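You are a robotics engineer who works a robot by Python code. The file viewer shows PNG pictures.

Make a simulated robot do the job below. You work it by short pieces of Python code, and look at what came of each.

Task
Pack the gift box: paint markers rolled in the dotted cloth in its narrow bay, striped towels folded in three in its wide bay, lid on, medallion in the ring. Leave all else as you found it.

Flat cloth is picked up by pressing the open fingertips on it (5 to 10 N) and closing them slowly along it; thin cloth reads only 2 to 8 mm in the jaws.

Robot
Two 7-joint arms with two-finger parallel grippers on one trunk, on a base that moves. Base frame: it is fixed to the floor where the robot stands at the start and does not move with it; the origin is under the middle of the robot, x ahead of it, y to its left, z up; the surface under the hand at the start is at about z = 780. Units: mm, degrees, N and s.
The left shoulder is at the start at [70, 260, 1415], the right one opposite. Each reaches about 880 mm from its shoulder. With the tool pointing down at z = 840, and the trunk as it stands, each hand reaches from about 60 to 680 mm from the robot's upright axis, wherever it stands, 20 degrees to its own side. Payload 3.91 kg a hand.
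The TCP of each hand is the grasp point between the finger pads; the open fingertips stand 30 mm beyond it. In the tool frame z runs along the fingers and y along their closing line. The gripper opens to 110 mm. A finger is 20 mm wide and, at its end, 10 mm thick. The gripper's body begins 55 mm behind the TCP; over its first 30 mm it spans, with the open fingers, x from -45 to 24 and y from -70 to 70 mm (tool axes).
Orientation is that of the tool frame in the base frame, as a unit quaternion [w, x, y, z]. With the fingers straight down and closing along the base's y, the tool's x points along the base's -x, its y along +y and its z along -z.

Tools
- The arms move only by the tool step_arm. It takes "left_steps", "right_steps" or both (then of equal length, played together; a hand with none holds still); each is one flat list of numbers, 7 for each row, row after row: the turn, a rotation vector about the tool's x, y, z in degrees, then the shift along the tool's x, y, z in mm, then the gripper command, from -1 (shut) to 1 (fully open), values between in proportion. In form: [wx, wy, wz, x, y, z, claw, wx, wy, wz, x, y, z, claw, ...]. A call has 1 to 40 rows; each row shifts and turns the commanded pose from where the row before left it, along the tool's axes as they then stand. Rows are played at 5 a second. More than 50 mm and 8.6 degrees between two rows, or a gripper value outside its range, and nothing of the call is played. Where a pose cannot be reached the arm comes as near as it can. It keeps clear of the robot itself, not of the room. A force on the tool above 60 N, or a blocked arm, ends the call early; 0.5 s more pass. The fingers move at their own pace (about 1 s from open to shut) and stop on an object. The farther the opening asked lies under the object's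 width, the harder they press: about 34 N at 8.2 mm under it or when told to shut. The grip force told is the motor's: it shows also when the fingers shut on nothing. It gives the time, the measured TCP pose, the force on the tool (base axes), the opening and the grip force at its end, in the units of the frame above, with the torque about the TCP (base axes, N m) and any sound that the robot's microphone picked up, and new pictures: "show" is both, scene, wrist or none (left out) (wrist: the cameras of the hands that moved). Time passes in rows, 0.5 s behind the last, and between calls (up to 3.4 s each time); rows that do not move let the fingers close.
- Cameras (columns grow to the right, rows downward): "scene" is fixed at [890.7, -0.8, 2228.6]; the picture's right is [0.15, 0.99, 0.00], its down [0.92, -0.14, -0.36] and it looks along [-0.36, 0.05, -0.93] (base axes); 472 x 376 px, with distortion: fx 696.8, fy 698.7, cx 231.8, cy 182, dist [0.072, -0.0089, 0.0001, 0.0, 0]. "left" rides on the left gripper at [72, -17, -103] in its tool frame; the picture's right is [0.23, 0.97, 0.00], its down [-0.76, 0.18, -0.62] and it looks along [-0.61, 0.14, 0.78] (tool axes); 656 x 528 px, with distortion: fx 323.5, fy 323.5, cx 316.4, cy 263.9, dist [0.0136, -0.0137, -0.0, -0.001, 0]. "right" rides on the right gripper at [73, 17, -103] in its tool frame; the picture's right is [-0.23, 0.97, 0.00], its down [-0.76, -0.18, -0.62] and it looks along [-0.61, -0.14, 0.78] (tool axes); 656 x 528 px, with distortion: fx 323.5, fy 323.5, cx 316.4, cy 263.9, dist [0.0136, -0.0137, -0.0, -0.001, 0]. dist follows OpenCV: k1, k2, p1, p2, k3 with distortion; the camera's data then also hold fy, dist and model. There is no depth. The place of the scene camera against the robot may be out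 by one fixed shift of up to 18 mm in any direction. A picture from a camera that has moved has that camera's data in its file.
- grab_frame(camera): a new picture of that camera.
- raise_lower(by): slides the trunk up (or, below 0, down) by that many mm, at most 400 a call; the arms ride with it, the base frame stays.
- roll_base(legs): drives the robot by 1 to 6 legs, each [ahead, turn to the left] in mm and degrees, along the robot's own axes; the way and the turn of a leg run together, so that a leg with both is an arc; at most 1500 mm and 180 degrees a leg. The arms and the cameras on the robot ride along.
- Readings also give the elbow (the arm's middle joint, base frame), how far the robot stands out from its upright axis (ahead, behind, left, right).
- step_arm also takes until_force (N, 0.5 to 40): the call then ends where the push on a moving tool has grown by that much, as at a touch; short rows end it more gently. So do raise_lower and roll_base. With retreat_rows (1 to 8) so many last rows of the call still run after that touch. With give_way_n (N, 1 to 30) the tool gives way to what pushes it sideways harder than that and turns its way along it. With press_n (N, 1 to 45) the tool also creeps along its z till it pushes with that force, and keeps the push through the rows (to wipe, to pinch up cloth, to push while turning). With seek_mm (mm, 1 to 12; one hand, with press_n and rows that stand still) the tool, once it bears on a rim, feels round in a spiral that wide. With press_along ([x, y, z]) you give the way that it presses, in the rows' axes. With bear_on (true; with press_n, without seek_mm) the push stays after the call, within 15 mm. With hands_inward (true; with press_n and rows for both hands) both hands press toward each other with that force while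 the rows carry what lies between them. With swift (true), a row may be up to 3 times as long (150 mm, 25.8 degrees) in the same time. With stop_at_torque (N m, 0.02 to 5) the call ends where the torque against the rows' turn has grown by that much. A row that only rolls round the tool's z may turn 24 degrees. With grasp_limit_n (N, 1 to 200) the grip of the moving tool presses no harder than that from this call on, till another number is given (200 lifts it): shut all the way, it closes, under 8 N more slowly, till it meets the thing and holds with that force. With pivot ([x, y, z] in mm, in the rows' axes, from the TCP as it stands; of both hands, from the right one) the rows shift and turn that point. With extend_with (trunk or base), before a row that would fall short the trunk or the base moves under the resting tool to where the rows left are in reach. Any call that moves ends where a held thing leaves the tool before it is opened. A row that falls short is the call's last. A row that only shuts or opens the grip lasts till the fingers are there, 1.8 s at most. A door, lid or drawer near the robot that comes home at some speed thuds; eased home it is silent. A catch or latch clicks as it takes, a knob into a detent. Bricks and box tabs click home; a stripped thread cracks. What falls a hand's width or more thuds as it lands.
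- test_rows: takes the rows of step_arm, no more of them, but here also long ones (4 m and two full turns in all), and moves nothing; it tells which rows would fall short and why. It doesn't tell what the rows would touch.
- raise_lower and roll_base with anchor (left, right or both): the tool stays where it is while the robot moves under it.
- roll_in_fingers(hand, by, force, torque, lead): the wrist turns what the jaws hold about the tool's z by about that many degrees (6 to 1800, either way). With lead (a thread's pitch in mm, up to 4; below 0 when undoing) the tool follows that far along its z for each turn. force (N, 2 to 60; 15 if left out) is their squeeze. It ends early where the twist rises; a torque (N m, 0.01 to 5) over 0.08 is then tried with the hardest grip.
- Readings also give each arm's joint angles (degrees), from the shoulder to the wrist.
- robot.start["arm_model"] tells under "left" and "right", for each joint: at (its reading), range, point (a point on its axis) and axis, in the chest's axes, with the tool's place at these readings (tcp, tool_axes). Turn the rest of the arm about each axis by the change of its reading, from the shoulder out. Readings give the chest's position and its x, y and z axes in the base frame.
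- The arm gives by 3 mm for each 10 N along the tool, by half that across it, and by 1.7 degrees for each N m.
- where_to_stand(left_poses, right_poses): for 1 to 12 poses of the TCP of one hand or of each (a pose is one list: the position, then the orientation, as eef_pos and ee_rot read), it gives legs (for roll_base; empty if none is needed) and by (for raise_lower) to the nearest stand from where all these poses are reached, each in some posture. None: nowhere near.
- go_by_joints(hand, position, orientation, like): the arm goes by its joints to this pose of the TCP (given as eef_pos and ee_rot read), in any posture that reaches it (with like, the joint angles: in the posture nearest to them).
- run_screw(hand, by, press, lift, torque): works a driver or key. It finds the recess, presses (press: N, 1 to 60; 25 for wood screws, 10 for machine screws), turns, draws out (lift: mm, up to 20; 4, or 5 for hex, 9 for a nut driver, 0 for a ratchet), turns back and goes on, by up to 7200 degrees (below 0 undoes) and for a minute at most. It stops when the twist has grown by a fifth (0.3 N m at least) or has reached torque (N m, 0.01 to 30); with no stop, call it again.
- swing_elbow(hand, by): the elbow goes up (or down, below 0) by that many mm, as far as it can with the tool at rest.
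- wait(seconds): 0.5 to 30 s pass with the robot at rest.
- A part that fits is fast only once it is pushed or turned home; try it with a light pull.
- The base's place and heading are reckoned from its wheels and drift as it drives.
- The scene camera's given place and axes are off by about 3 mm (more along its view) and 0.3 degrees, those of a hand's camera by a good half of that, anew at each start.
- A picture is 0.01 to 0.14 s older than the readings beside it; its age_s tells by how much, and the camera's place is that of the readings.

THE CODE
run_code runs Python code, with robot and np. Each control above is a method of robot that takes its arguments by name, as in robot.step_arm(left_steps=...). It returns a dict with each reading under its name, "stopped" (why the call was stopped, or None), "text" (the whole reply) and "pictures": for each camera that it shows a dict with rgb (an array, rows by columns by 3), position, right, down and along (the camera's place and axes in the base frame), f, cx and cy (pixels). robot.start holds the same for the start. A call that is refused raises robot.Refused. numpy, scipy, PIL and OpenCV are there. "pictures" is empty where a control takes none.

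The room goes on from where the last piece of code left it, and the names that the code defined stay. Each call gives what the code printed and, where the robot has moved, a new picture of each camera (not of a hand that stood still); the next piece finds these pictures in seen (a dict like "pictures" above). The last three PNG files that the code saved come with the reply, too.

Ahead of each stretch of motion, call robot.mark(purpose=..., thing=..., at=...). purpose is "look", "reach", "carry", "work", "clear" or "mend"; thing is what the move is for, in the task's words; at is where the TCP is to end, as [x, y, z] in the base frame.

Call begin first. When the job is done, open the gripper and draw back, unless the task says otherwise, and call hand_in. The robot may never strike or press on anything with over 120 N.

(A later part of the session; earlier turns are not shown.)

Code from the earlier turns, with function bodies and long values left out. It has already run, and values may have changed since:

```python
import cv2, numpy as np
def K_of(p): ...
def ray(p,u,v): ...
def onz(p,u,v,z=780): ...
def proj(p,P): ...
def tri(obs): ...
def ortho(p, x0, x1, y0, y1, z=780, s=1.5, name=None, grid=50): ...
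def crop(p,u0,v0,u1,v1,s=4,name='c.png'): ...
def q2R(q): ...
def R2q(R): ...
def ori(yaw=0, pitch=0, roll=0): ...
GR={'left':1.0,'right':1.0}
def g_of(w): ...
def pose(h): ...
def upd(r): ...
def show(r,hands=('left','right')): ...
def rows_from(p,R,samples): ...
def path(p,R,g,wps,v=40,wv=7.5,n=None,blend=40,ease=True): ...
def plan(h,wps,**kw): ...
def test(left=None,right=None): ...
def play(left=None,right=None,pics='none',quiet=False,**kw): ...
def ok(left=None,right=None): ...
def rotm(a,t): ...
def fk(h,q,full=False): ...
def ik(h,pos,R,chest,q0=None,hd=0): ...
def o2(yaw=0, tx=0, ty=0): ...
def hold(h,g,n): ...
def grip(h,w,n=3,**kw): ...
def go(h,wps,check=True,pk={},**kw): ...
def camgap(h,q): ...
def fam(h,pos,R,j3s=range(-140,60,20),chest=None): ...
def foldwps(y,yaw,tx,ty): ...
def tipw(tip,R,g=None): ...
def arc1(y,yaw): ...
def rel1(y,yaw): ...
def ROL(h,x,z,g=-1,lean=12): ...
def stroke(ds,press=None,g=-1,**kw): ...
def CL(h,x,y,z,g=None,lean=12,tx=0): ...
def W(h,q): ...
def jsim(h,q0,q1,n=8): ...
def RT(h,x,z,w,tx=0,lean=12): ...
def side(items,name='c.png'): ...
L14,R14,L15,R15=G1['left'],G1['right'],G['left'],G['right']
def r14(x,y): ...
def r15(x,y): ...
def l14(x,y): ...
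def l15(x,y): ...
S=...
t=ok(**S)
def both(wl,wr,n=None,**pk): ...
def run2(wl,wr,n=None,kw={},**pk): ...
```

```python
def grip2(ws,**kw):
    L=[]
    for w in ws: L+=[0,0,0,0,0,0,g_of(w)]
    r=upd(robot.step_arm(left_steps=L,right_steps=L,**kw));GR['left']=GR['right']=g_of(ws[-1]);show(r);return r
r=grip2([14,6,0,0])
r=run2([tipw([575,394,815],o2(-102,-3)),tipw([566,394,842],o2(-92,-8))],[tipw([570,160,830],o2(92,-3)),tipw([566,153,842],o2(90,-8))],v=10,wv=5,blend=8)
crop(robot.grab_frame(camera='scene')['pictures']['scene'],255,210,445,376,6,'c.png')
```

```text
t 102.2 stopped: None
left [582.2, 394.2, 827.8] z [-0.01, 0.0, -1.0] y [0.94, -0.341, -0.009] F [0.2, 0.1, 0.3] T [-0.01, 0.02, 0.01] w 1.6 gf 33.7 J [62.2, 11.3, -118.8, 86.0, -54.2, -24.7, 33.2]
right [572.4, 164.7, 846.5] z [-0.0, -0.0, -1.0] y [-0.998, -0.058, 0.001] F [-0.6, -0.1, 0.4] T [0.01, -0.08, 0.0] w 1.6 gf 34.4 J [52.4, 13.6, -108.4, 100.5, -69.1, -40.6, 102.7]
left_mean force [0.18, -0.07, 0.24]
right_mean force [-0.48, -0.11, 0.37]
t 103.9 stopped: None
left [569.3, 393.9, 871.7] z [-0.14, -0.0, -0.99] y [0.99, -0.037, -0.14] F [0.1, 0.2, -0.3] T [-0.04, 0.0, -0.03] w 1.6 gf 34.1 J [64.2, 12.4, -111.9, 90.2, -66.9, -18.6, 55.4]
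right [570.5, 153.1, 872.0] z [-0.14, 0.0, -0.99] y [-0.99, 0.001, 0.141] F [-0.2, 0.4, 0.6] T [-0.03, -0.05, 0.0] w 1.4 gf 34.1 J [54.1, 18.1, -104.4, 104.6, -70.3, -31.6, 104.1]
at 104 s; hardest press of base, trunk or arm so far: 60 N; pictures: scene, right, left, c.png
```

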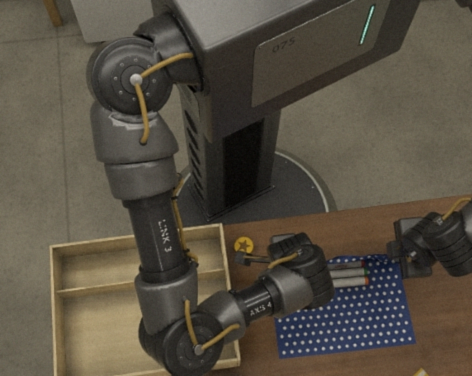

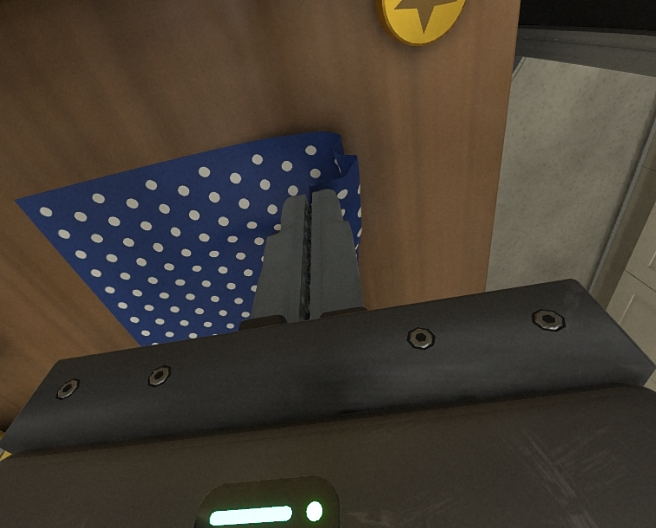

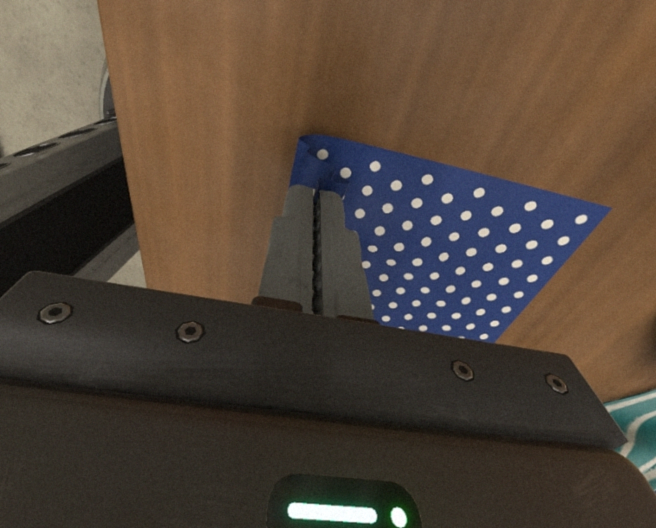

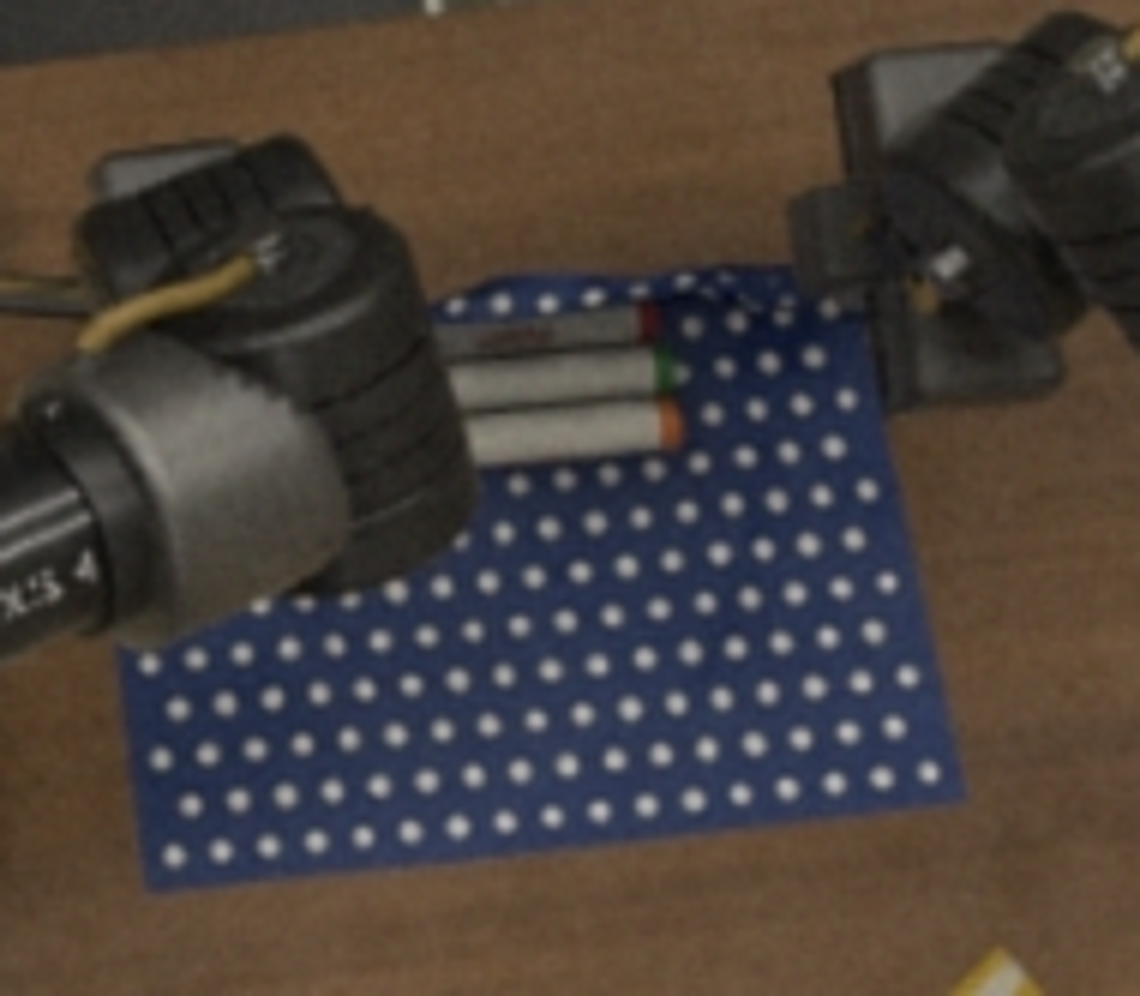

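```python
robot.mark(purpose='work',thing='dotted cloth',at=[622,397,840])
def arcw(y,yaw,pts): return [tipw([x,y,z],o2(yaw,tx)) for x,z,tx in pts]
pts=[(556,866,-5)]
r=run2(arcw(397,-90,pts),arcw(149,90,pts),v=8,wv=5,blend=8)
G1={c:robot.grab_frame(camera=c)['pictures'][c] for c in('left','right','scene')}
pts=[(578,860,-12),(598,843,-20),(611,820,-25)]
r=run2(arcw(397,-90,pts),arcw(149,90,pts),v=12,wv=5,blend=10)
G={c:robot.grab_frame(camera=c)['pictures'][c] for c in('left','right','scene')}
side([(G1['scene'],260,220,430,370,4),(G['scene'],260,220,430,370,4)],'c.png')
side([(G1['right'],200,60,440,330,3),(G1['left'],200,60,440,330,3)],'c2.png')
```

```text
t 105.4 stopped: None
left [559.4, 397.1, 895.6] z [-0.08, 0.0, -1.0] y [0.996, -0.001, -0.085] F [0.2, -0.2, -0.2] T [0.0, 0.03, -0.03] w 1.6 gf 33.7 J [65.8, 15.2, -111.1, 99.1, -68.6, -22.9, 62.7]
right [558.5, 148.9, 895.7] z [-0.09, -0.0, -1.0] y [-0.996, 0.004, 0.086] F [-0.2, 0.8, 0.8] T [-0.06, -0.05, 0.01] w 1.4 gf 33.9 J [60.8, 14.6, -113.3, 112.5, -69.3, -33.2, 117.0]
t 108.6 stopped: None
left [623.5, 396.4, 847.6] z [-0.42, 0.0, -0.91] y [0.908, 0.005, -0.419] F [-0.1, -0.1, 0.2] T [0.0, -0.05, -0.01] w 1.4 gf 33.1 J [64.2, -6.3, -122.4, 46.6, -71.4, 14.7, 37.2]
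right [623.1, 148.4, 847.6] z [-0.42, 0.0, -0.91] y [-0.906, -0.005, 0.422] F [-0.1, -0.6, 0.9] T [0.07, -0.09, -0.06] w 1.4 gf 34.2 J [59.0, 19.2, -109.2, 84.0, -59.9, -1.1, 83.3]
at 109 s; hardest press of base, trunk or arm so far: 60 N; pictures: scene, right, left, c.png, c2.png
```

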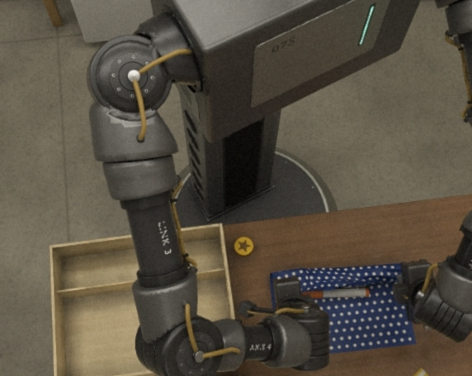

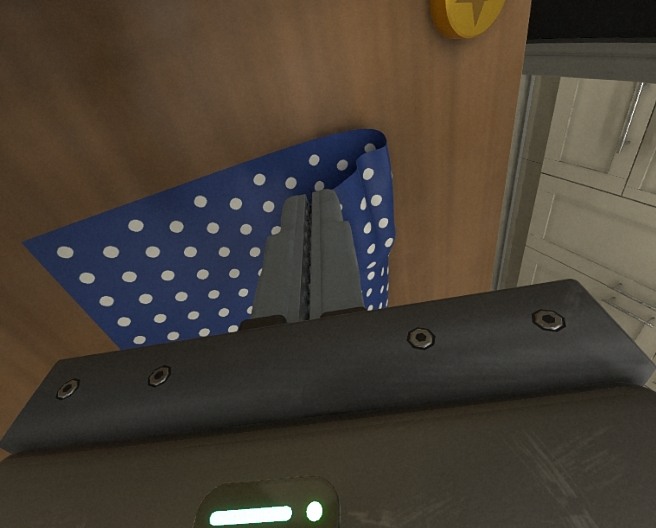

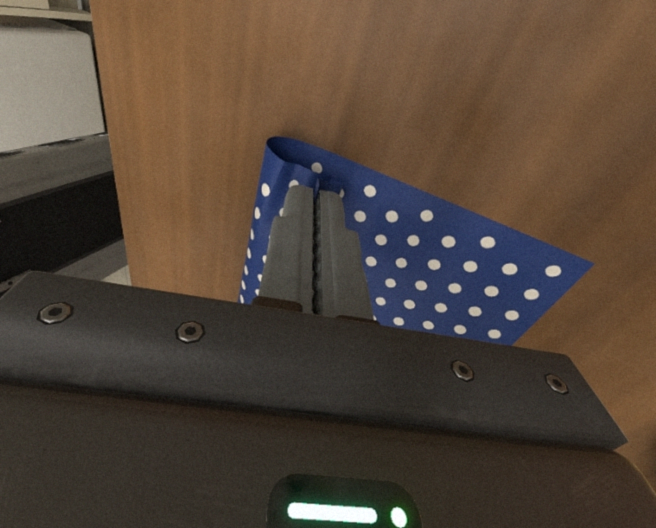

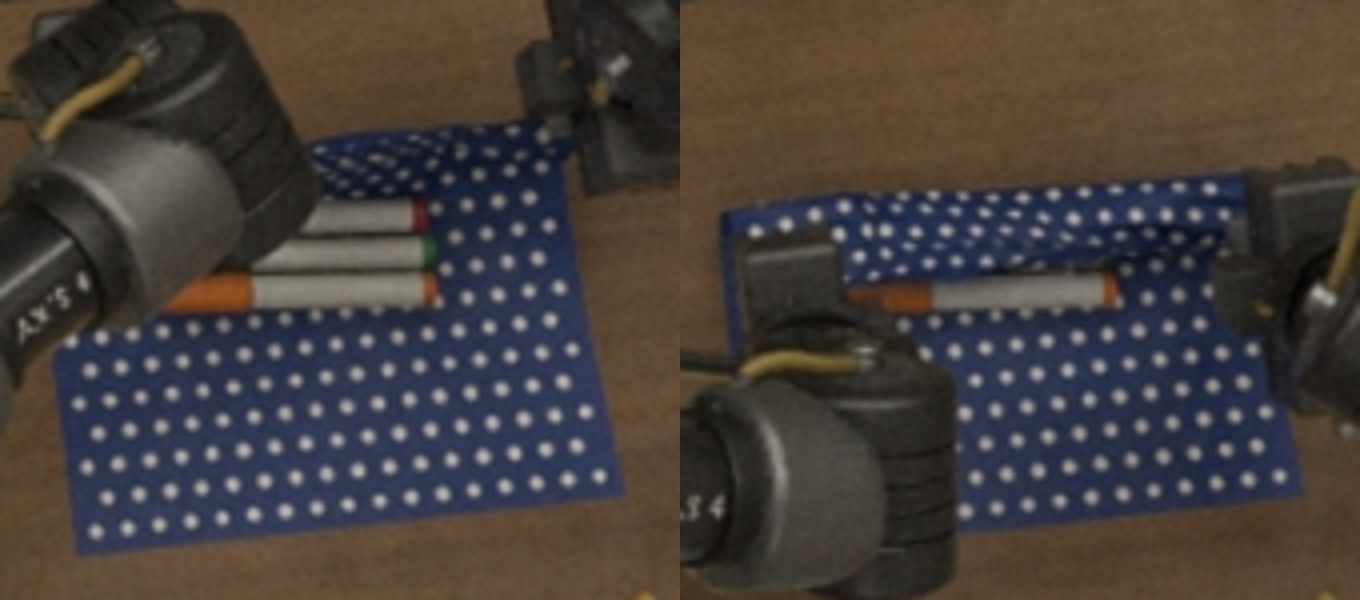

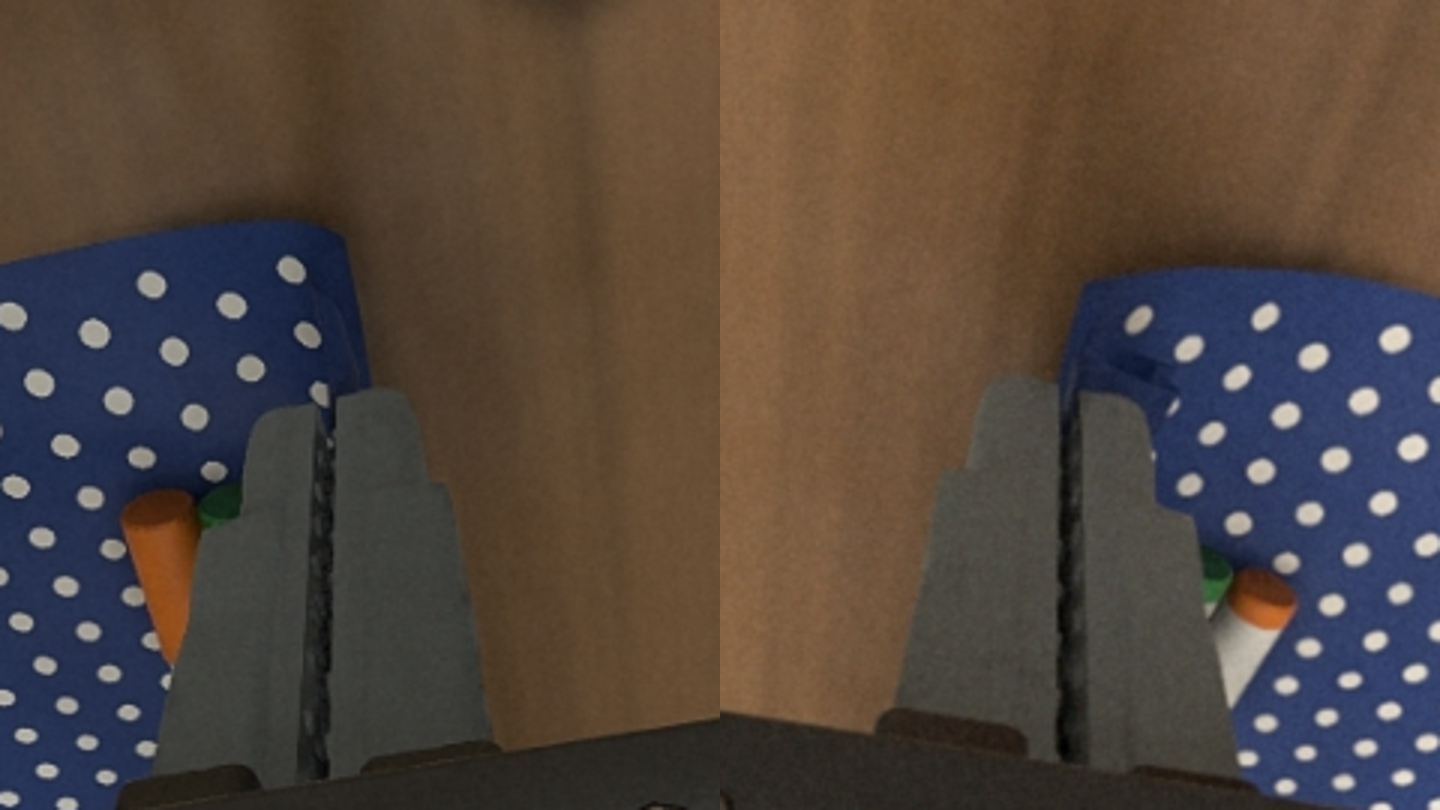

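```python
print('orange R',onz(G1['right'],200+160/3,60+512/3,790),'L',onz(G1['left'],200+(1265-720)/3,60+592/3,790))
print('far corners',onz(G['right'],22,243,781),onz(G['left'],593,264,781))
print('bight',onz(G['right'],386,140,790),onz(G['left'],266,143,790))
Sg=G['scene']
ortho(Sg,500,760,100,440,z=795,s=4,name='o.png',grid=20)
for z in (790,820): print(z,onz(Sg,307,294,z),onz(Sg,368,292,z),proj(Sg,[[611,270,820],[611,350,820],[611,200,820]]))
crop(Sg,290,255,400,310,12,'c.png')
```

```text
orange R [608.2 193.5 790. ] L [619.  330.8 790. ]
far corners [732.6 127.2 781. ] [734.3 408.7 781. ]
bight [550.3 143.  790. ] [563.9 406.1 790. ]
790 [606.9 199.6 790. ] [621.  325.6 790. ] [[342.8 287.8]
 [381.3 282.2]
 [309.  292.8]]
820 [612.8 195.4 820. ] [626.6 318.7 820. ] [[342.8 287.8]
 [381.3 282.2]
 [309.  292.8]]
at 109 s; hardest press of base, trunk or arm so far: 60 N; pictures: o.png, c.png
```

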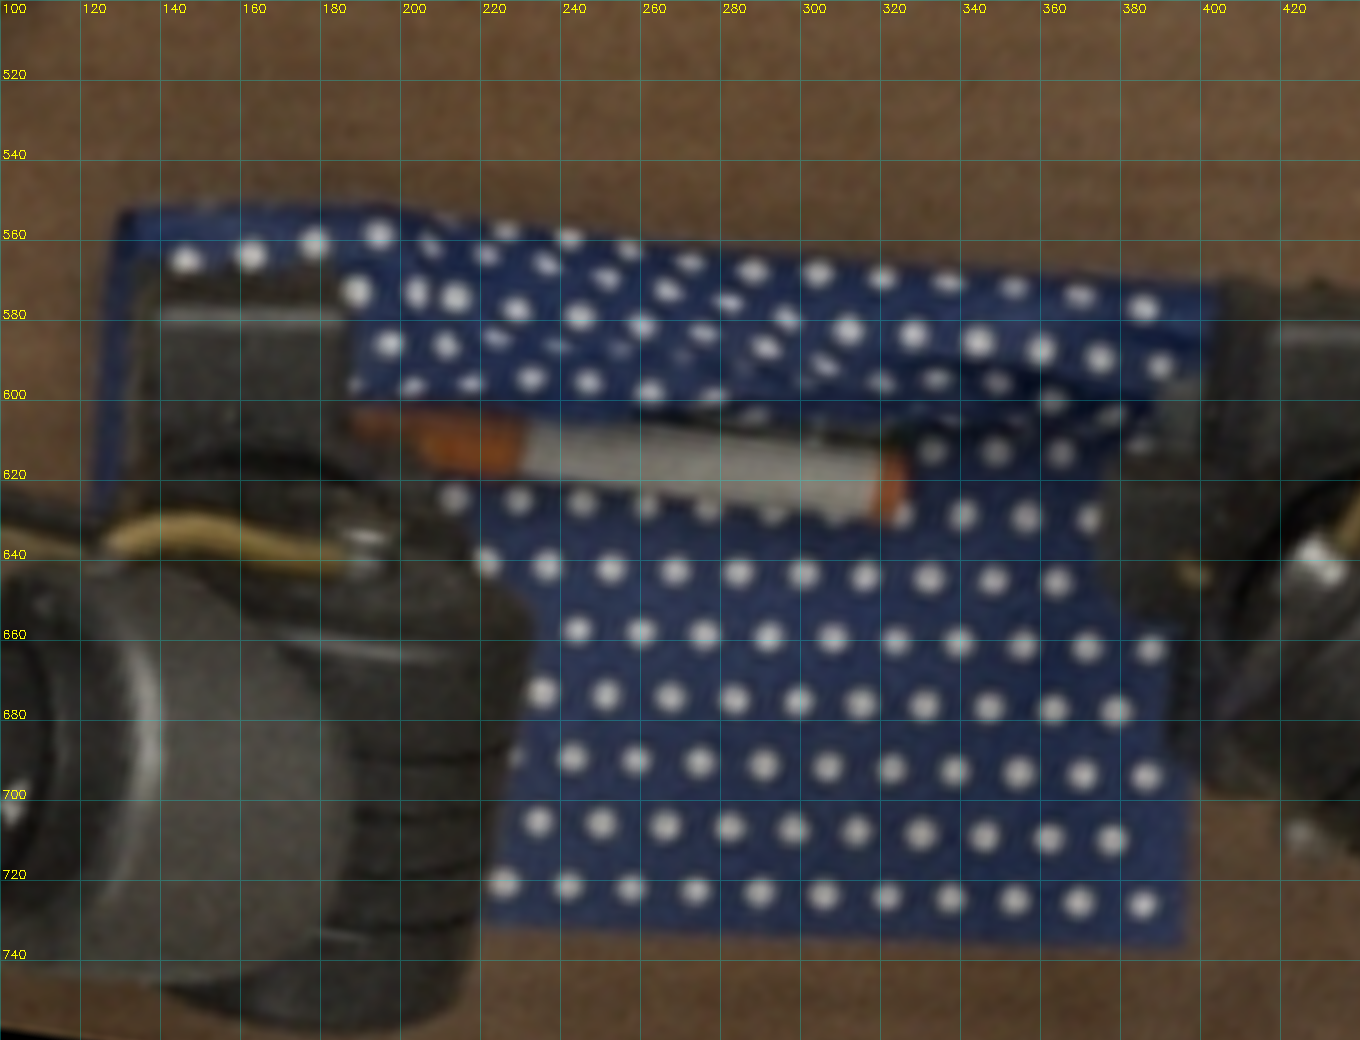

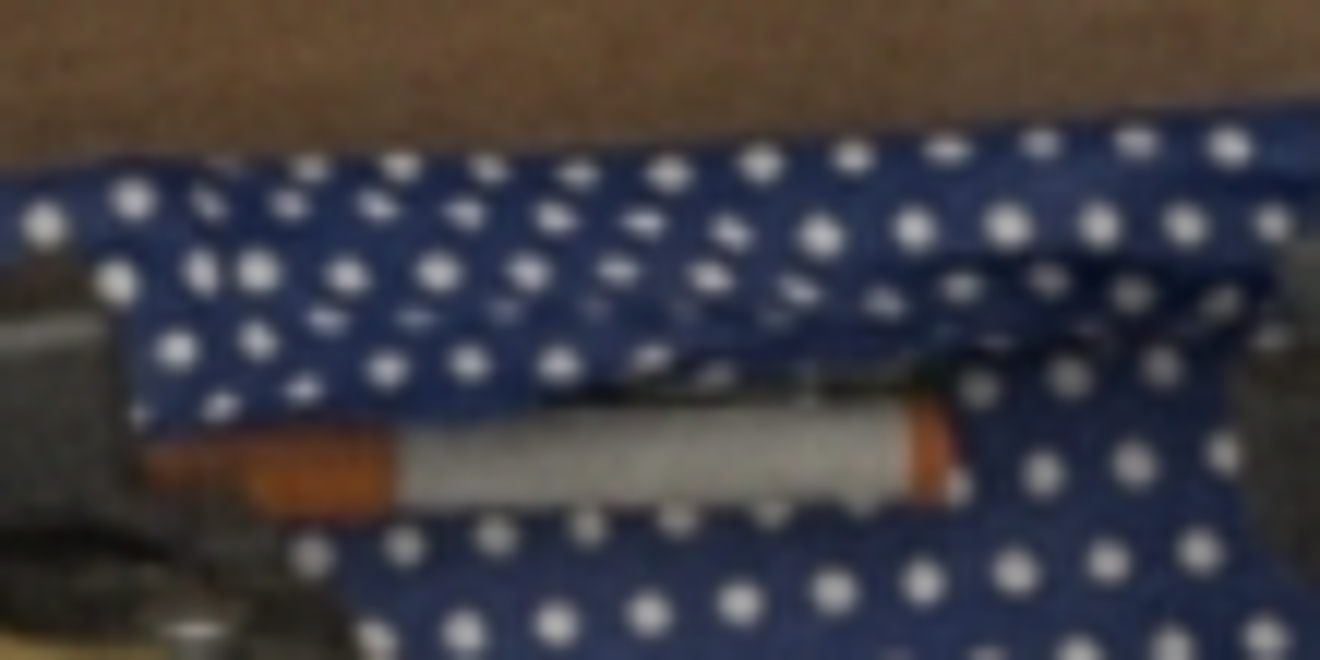

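```python
robot.mark(purpose='work',thing='dotted cloth',at=[615,398,815])
pts=[(630,815,-25),(640,803,-22),(638,787,-16)]
r=run2(arcw(398,-90,pts),arcw(148,90,pts),v=9,wv=5,blend=8)
G1={c:robot.grab_frame(camera=c)['pictures'][c] for c in('left','right','scene')}
pts=[(608,785.5,-12)]
r=run2(arcw(398,-90,pts),arcw(148,90,pts),v=4,wv=5,blend=8)
G={c:robot.grab_frame(camera=c)['pictures'][c] for c in('left','right','scene')}
side([(G1['scene'],260,220,430,370,4),(G['scene'],260,220,430,370,4)],'c.png')
```

```text
t 110.4 stopped: None
left [646.7, 397.8, 815.7] z [-0.28, -0.0, -0.96] y [0.961, -0.007, -0.276] F [0.3, -0.2, -0.1] T [-0.02, 0.04, 0.0] w 1.4 gf 34.4 J [61.7, -5.2, -121.7, 45.0, -63.3, 7.8, 35.9]
right [647.3, 148.2, 815.6] z [-0.27, -0.01, -0.96] y [-0.962, -0.001, 0.272] F [-0.2, -0.1, 1.1] T [0.04, -0.06, -0.04] w 1.4 gf 33.9 J [57.4, 17.8, -111.1, 80.3, -56.4, -9.8, 81.6]
t 112.9 stopped: None
left [614.1, 398.7, 815.4] z [-0.22, -0.01, -0.98] y [0.976, 0.005, -0.216] F [0.5, -0.5, 0.3] T [0.01, 0.05, -0.01] w 1.4 gf 34.4 J [61.9, 3.1, -118.0, 63.5, -60.9, -4.3, 43.9]
right [614.2, 148.7, 815.4] z [-0.21, 0.0, -0.98] y [-0.977, 0.006, 0.211] F [0.1, 0.1, 0.8] T [0.03, -0.03, -0.02] w 1.4 gf 34.2 J [56.2, 17.8, -112.6, 88.1, -55.4, -18.8, 88.3]
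at 113 s; hardest press of base, trunk or arm so far: 60 N; pictures: scene, right, left, c.png
```

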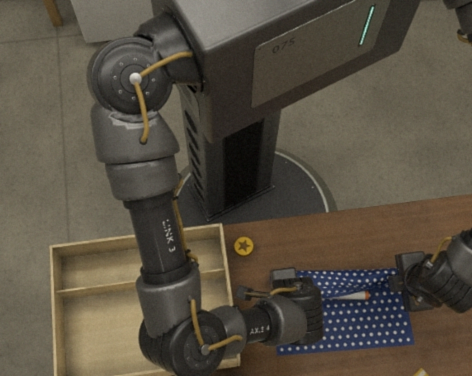

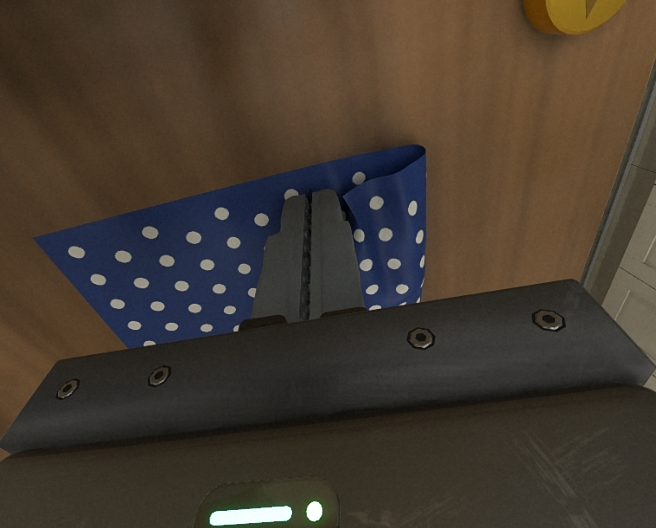

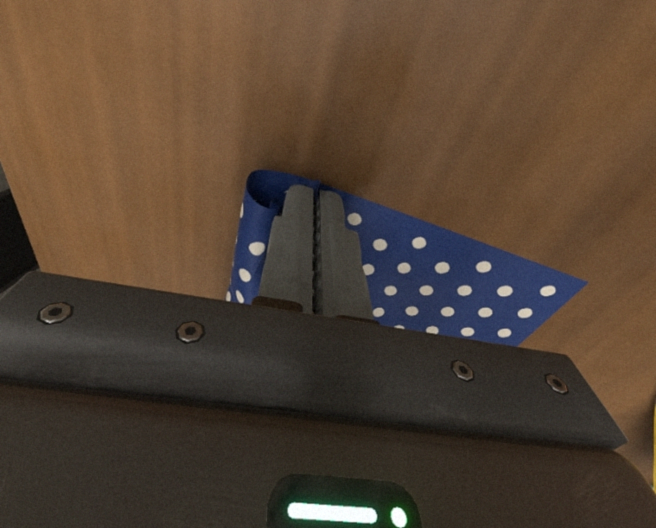

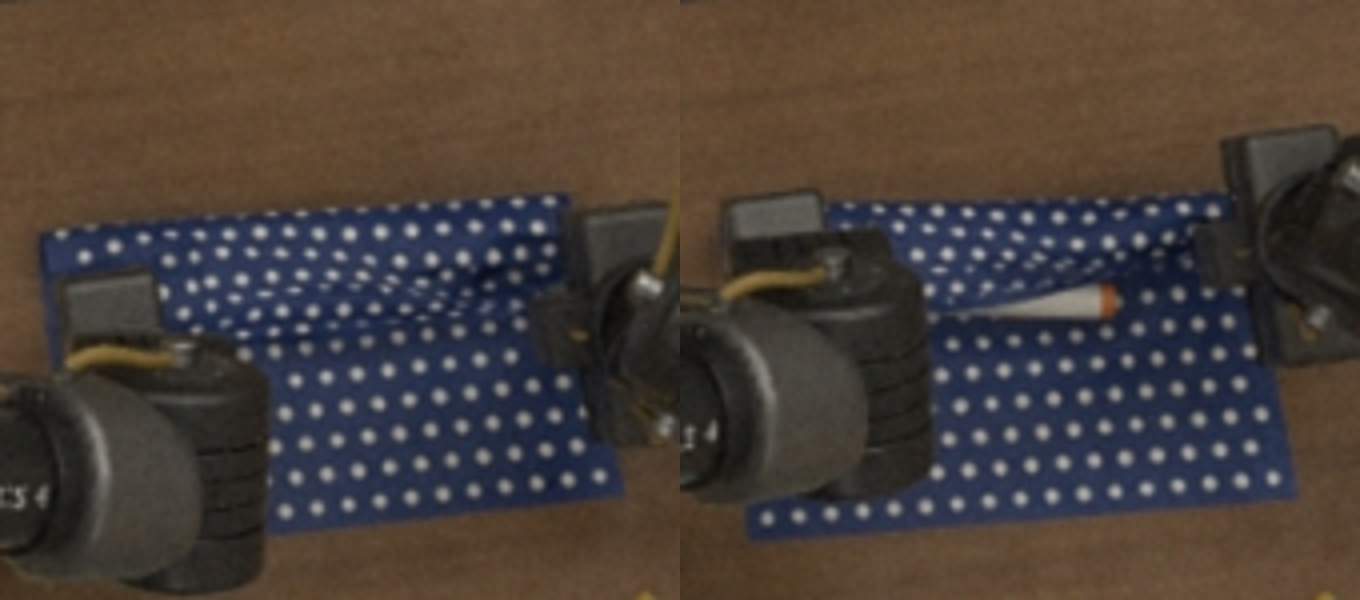

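```python
robot.mark(purpose='mend',thing='dotted cloth',at=[650,402,825])
pts=[(612,803,-15),(636,808,-22)]
r=run2(arcw(402,-90,pts),arcw(143.5,90,pts),v=9,wv=5,blend=8)
G1={c:robot.grab_frame(camera=c)['pictures'][c] for c in('left','right','scene')}
ortho(G1['scene'],520,760,100,440,z=800,s=4,name='o.png',grid=20)
```

```text
t 115.0 stopped: None
left [646.3, 401.9, 835.9] z [-0.37, 0.01, -0.93] y [0.929, -0.0, -0.369] F [0.6, -0.3, 0.1] T [-0.05, 0.05, 0.01] w 1.4 gf 33.9 J [62.7, -8.8, -123.6, 37.8, -69.8, 15.6, 32.2]
right [647.6, 143.4, 835.7] z [-0.37, 0.01, -0.93] y [-0.927, -0.004, 0.375] F [0.0, 0.5, 0.8] T [0.01, -0.06, -0.03] w 1.4 gf 34.3 J [59.3, 19.4, -110.1, 80.9, -58.5, -2.1, 80.6]
at 115 s; hardest press of base, trunk or arm so far: 60 N; pictures: scene, right, left, o.png
```

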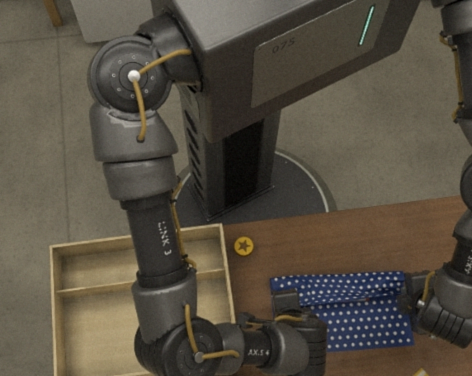

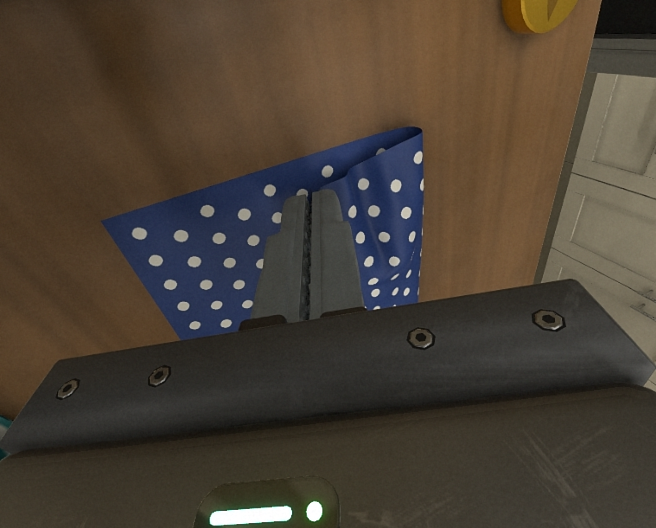

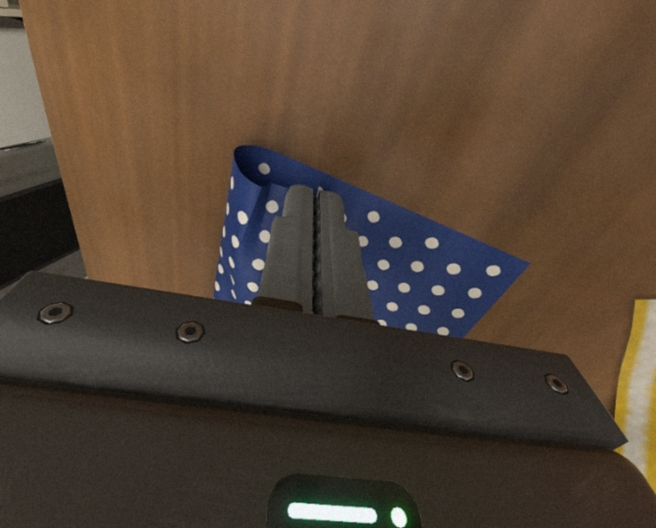

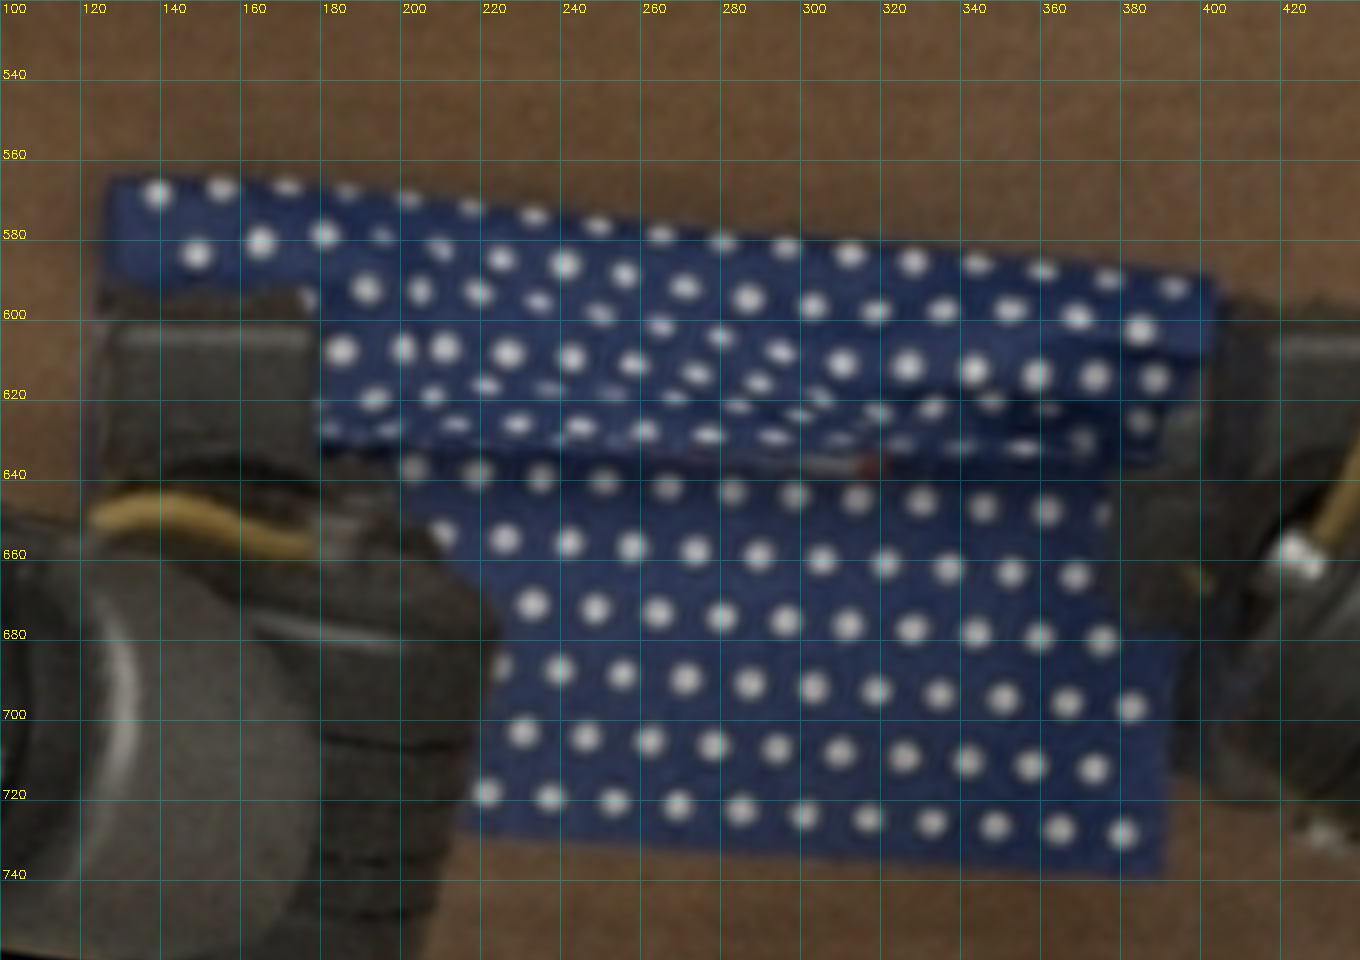

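```python
r=run2(arcw(405.5,-90,[(650,804,-20),(650,787,-14)]),arcw(139,90,[(636,804,-20),(634,787,-14)]),v=8,wv=5,blend=8)
G1={c:robot.grab_frame(camera=c)['pictures'][c] for c in('left','right','scene')}
ortho(G1['scene'],520,760,100,440,z=795,s=4,name='o.png',grid=20)
```

```text
t 117.0 stopped: None
left [657.9, 405.1, 816.0] z [-0.24, -0.0, -0.97] y [0.97, -0.003, -0.241] F [0.2, -1.6, 0.0] T [-0.06, 0.05, 0.0] w 1.4 gf 34.2 J [61.9, -4.2, -120.3, 44.9, -62.5, 5.9, 34.8]
right [640.5, 139.3, 816.1] z [-0.24, -0.0, -0.97] y [-0.97, 0.0, 0.243] F [0.0, 1.3, 1.2] T [0.09, -0.04, -0.04] w 1.4 gf 33.9 J [57.1, 19.5, -111.5, 84.4, -55.6, -13.7, 83.4]
at 117 s; hardest press of base, trunk or arm so far: 60 N; pictures: scene, right, left, o.png
```

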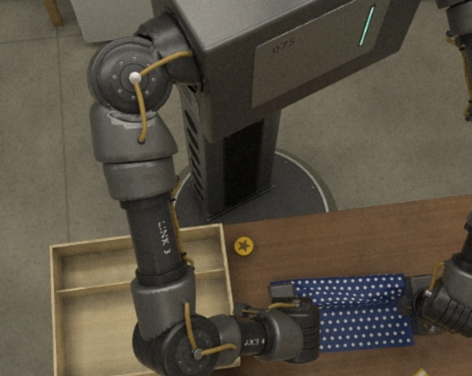

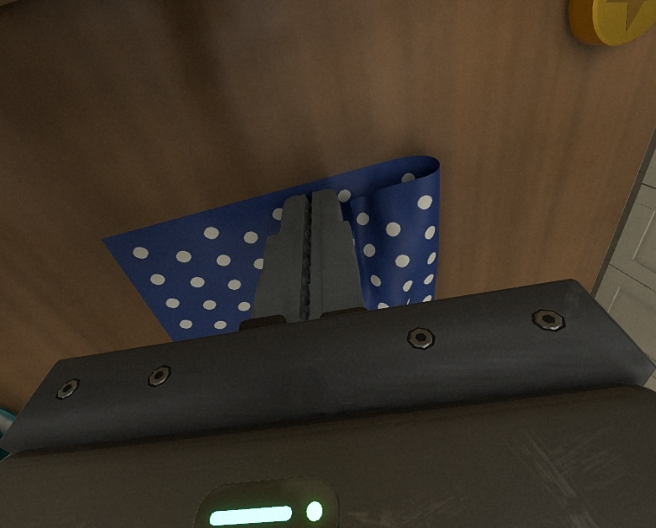

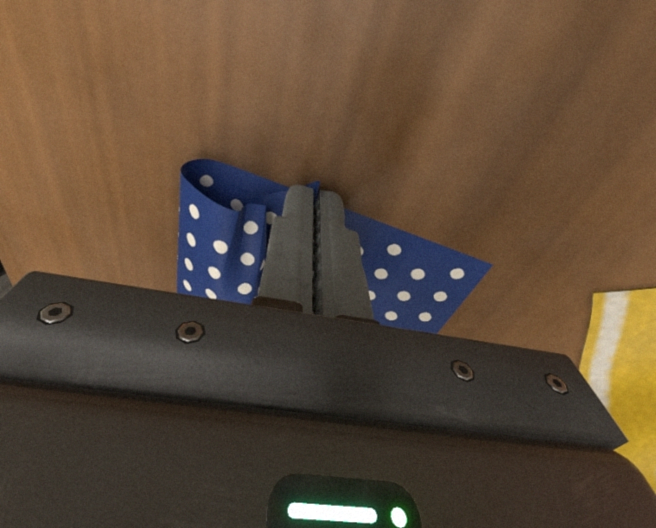

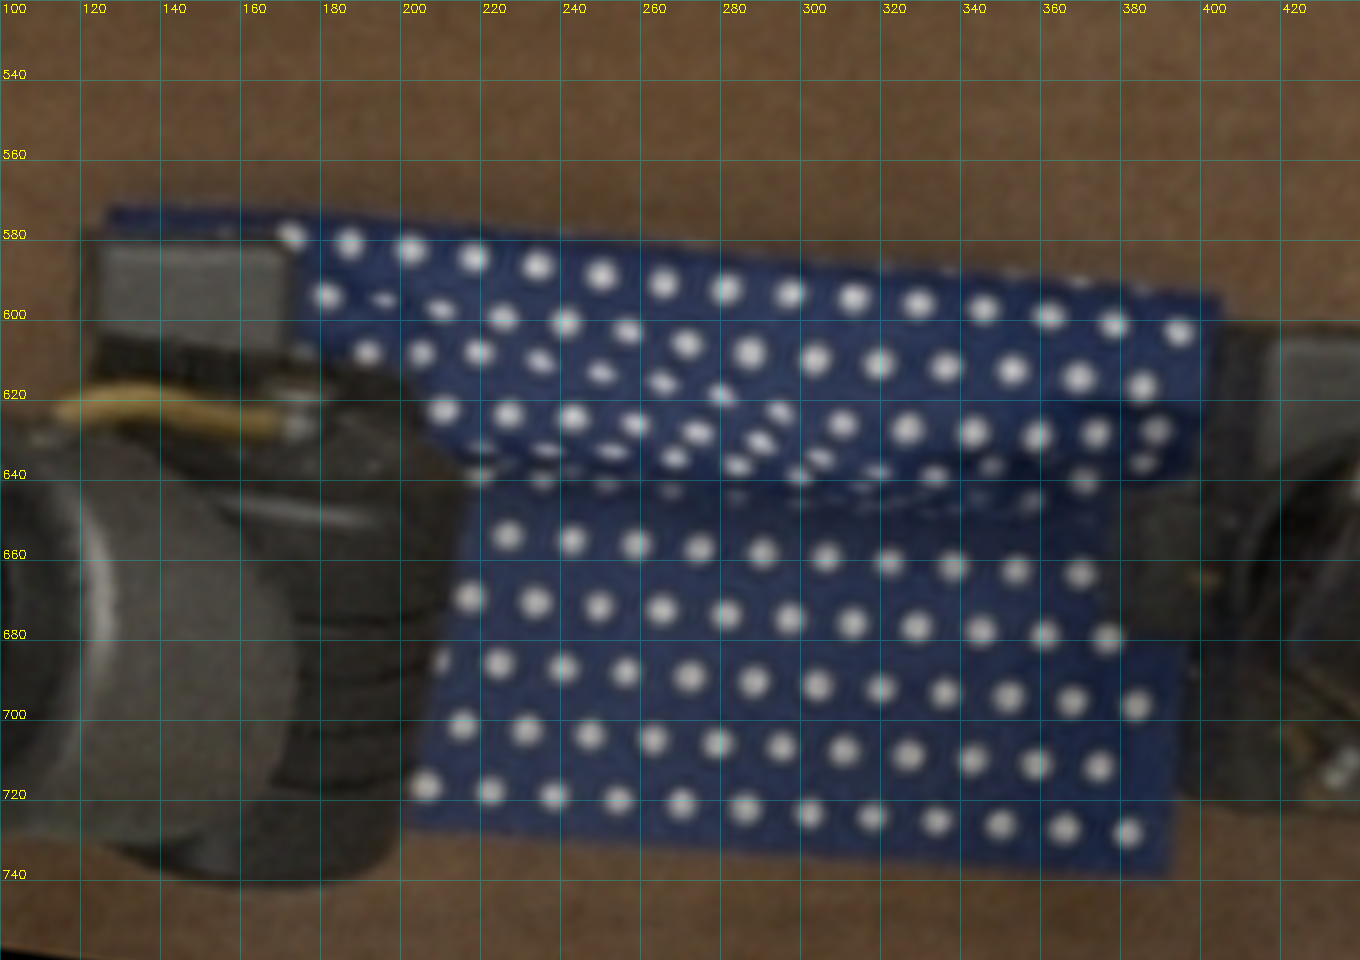

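```python
robot.mark(purpose='work',thing='dotted cloth',at=[622,406,815])
r=run2(arcw(406.5,-90,[(647,784.5,-8),(619,784.3,-6)]),arcw(138,90,[(631,784.5,-8),(607,784.3,-6)]),v=3.5,wv=4,blend=3)
G1={c:robot.grab_frame(camera=c)['pictures'][c] for c in('left','right','scene')}
ortho(G1['scene'],520,760,100,440,z=795,s=4,name='o.png',grid=20)
```

```text
t 120.0 stopped: None
left [621.3, 405.9, 814.3] z [-0.11, -0.0, -0.99] y [0.994, 0.003, -0.107] F [0.3, -1.7, 0.1] T [-0.09, 0.04, 0.01] w 1.4 gf 34.0 J [61.7, 6.7, -117.0, 69.2, -56.9, -12.1, 44.4]
right [610.5, 138.1, 814.2] z [-0.11, 0.0, -0.99] y [-0.994, 0.003, 0.109] F [0.4, 1.5, 1.2] T [0.1, 0.02, -0.01] w 1.4 gf 34.2 J [55.6, 18.6, -114.3, 92.7, -54.5, -27.8, 91.1]
at 120 s; hardest press of base, trunk or arm so far: 60 N; pictures: scene, right, left, o.png
```

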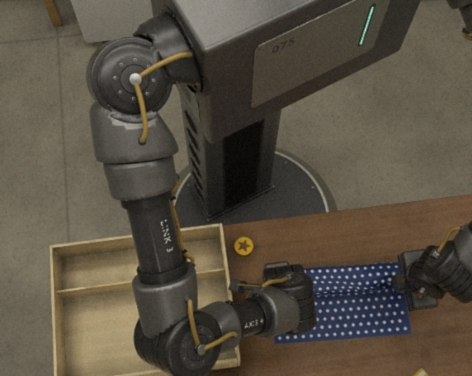

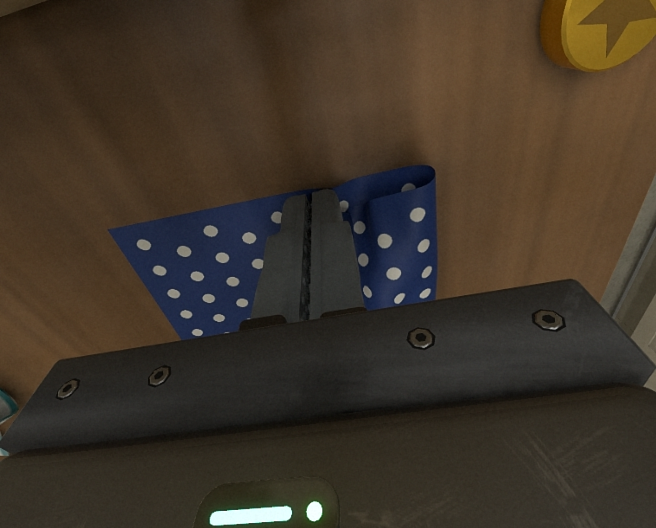

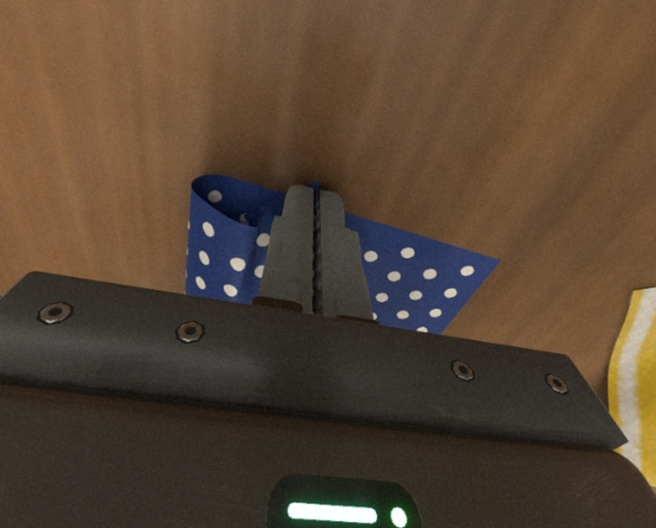

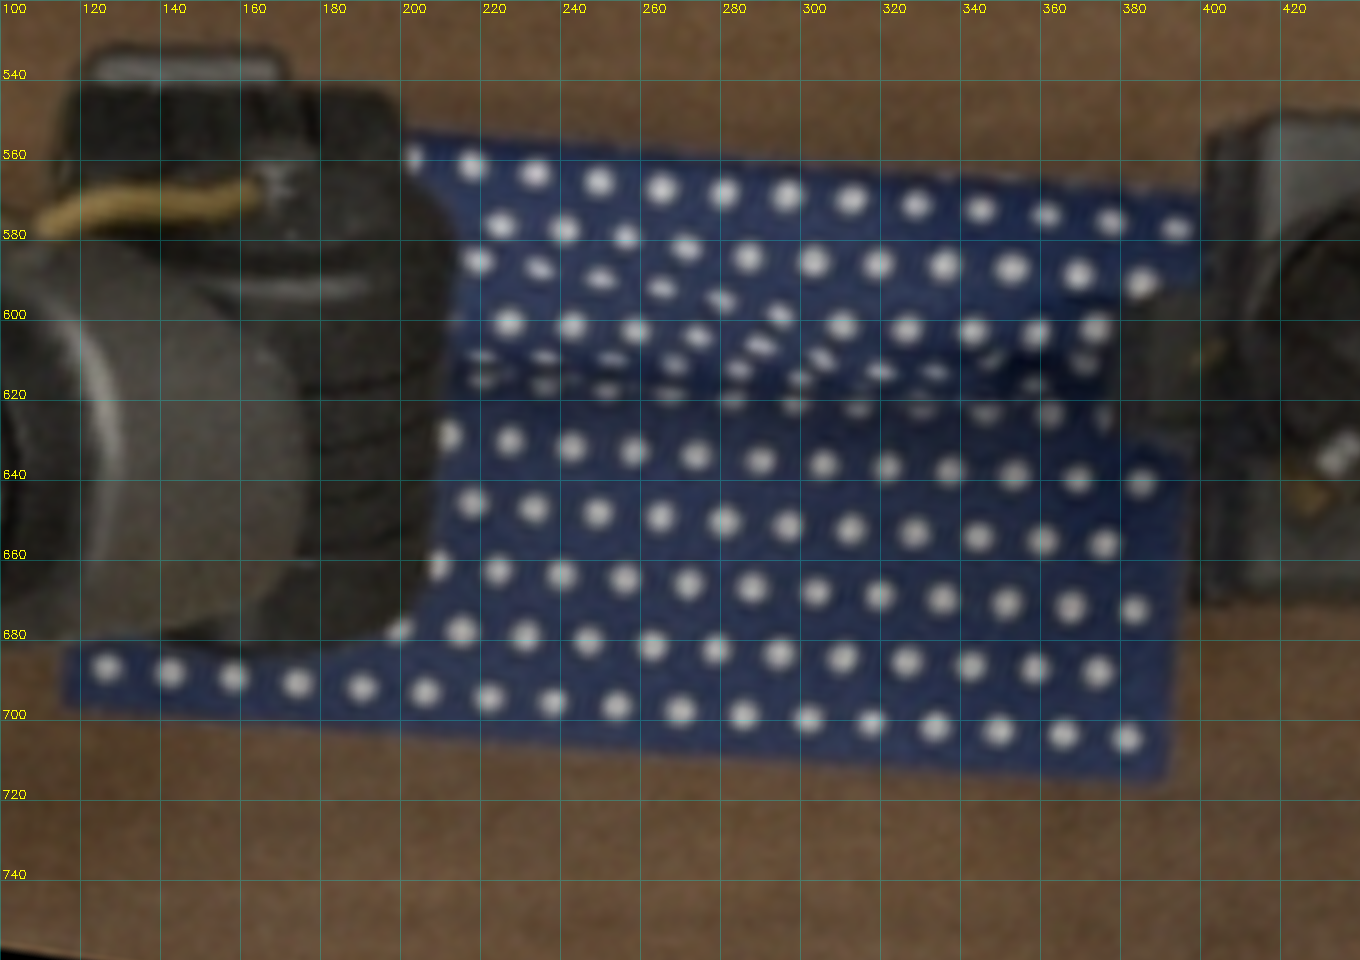

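```python
robot.mark(purpose='clear',thing='dotted cloth',at=[625,420,850])
r=run2([tipw([619,403,784.5],o2(-90,-6),-1),tipw([620,404,785],o2(-90,-6),g_of(14)),tipw([622,426,792],o2(-90,-3,-5),g_of(18)),tipw([630,420,820],o2(-90,0,-18),g_of(18))],
       [tipw([607,141,784.5],o2(90,-6),-1),tipw([608,140,785],o2(90,-6),g_of(14)),tipw([610,118,792],o2(90,-3,2),g_of(18)),tipw([618,128,820],o2(90,0,12),g_of(18))],v=6,wv=4,blend=5,n=13)
G={c:robot.grab_frame(camera=c)['pictures'][c] for c in('left','right','scene')}
ortho(G['scene'],520,760,100,440,z=795,s=4,name='o.png',grid=20)
side([(G['right'],250,120,470,330,3),(G['left'],170,120,390,330,3)],'c.png')
```

```text
t 123.0 stopped: None
left [630.9, 429.9, 848.5] z [-0.0, -0.31, -0.95] y [1.0, -0.002, -0.004] F [0.4, 0.4, 0.1] T [-0.05, 0.04, -0.02] w 16.3 gf 0.0 J [63.6, 21.5, -112.9, 79.2, -43.0, -3.4, 34.0]
right [617.4, 121.3, 849.6] z [0.0, 0.2, -0.98] y [-1.0, -0.002, -0.005] F [-1.0, 0.0, 0.3] T [0.01, -0.13, -0.02] w 18.4 gf 0.1 J [55.4, 30.5, -114.2, 107.6, -40.6, -40.0, 81.6]
at 123 s; hardest press of base, trunk or arm so far: 60 N; pictures: scene, right, left, o.png, c.png
```

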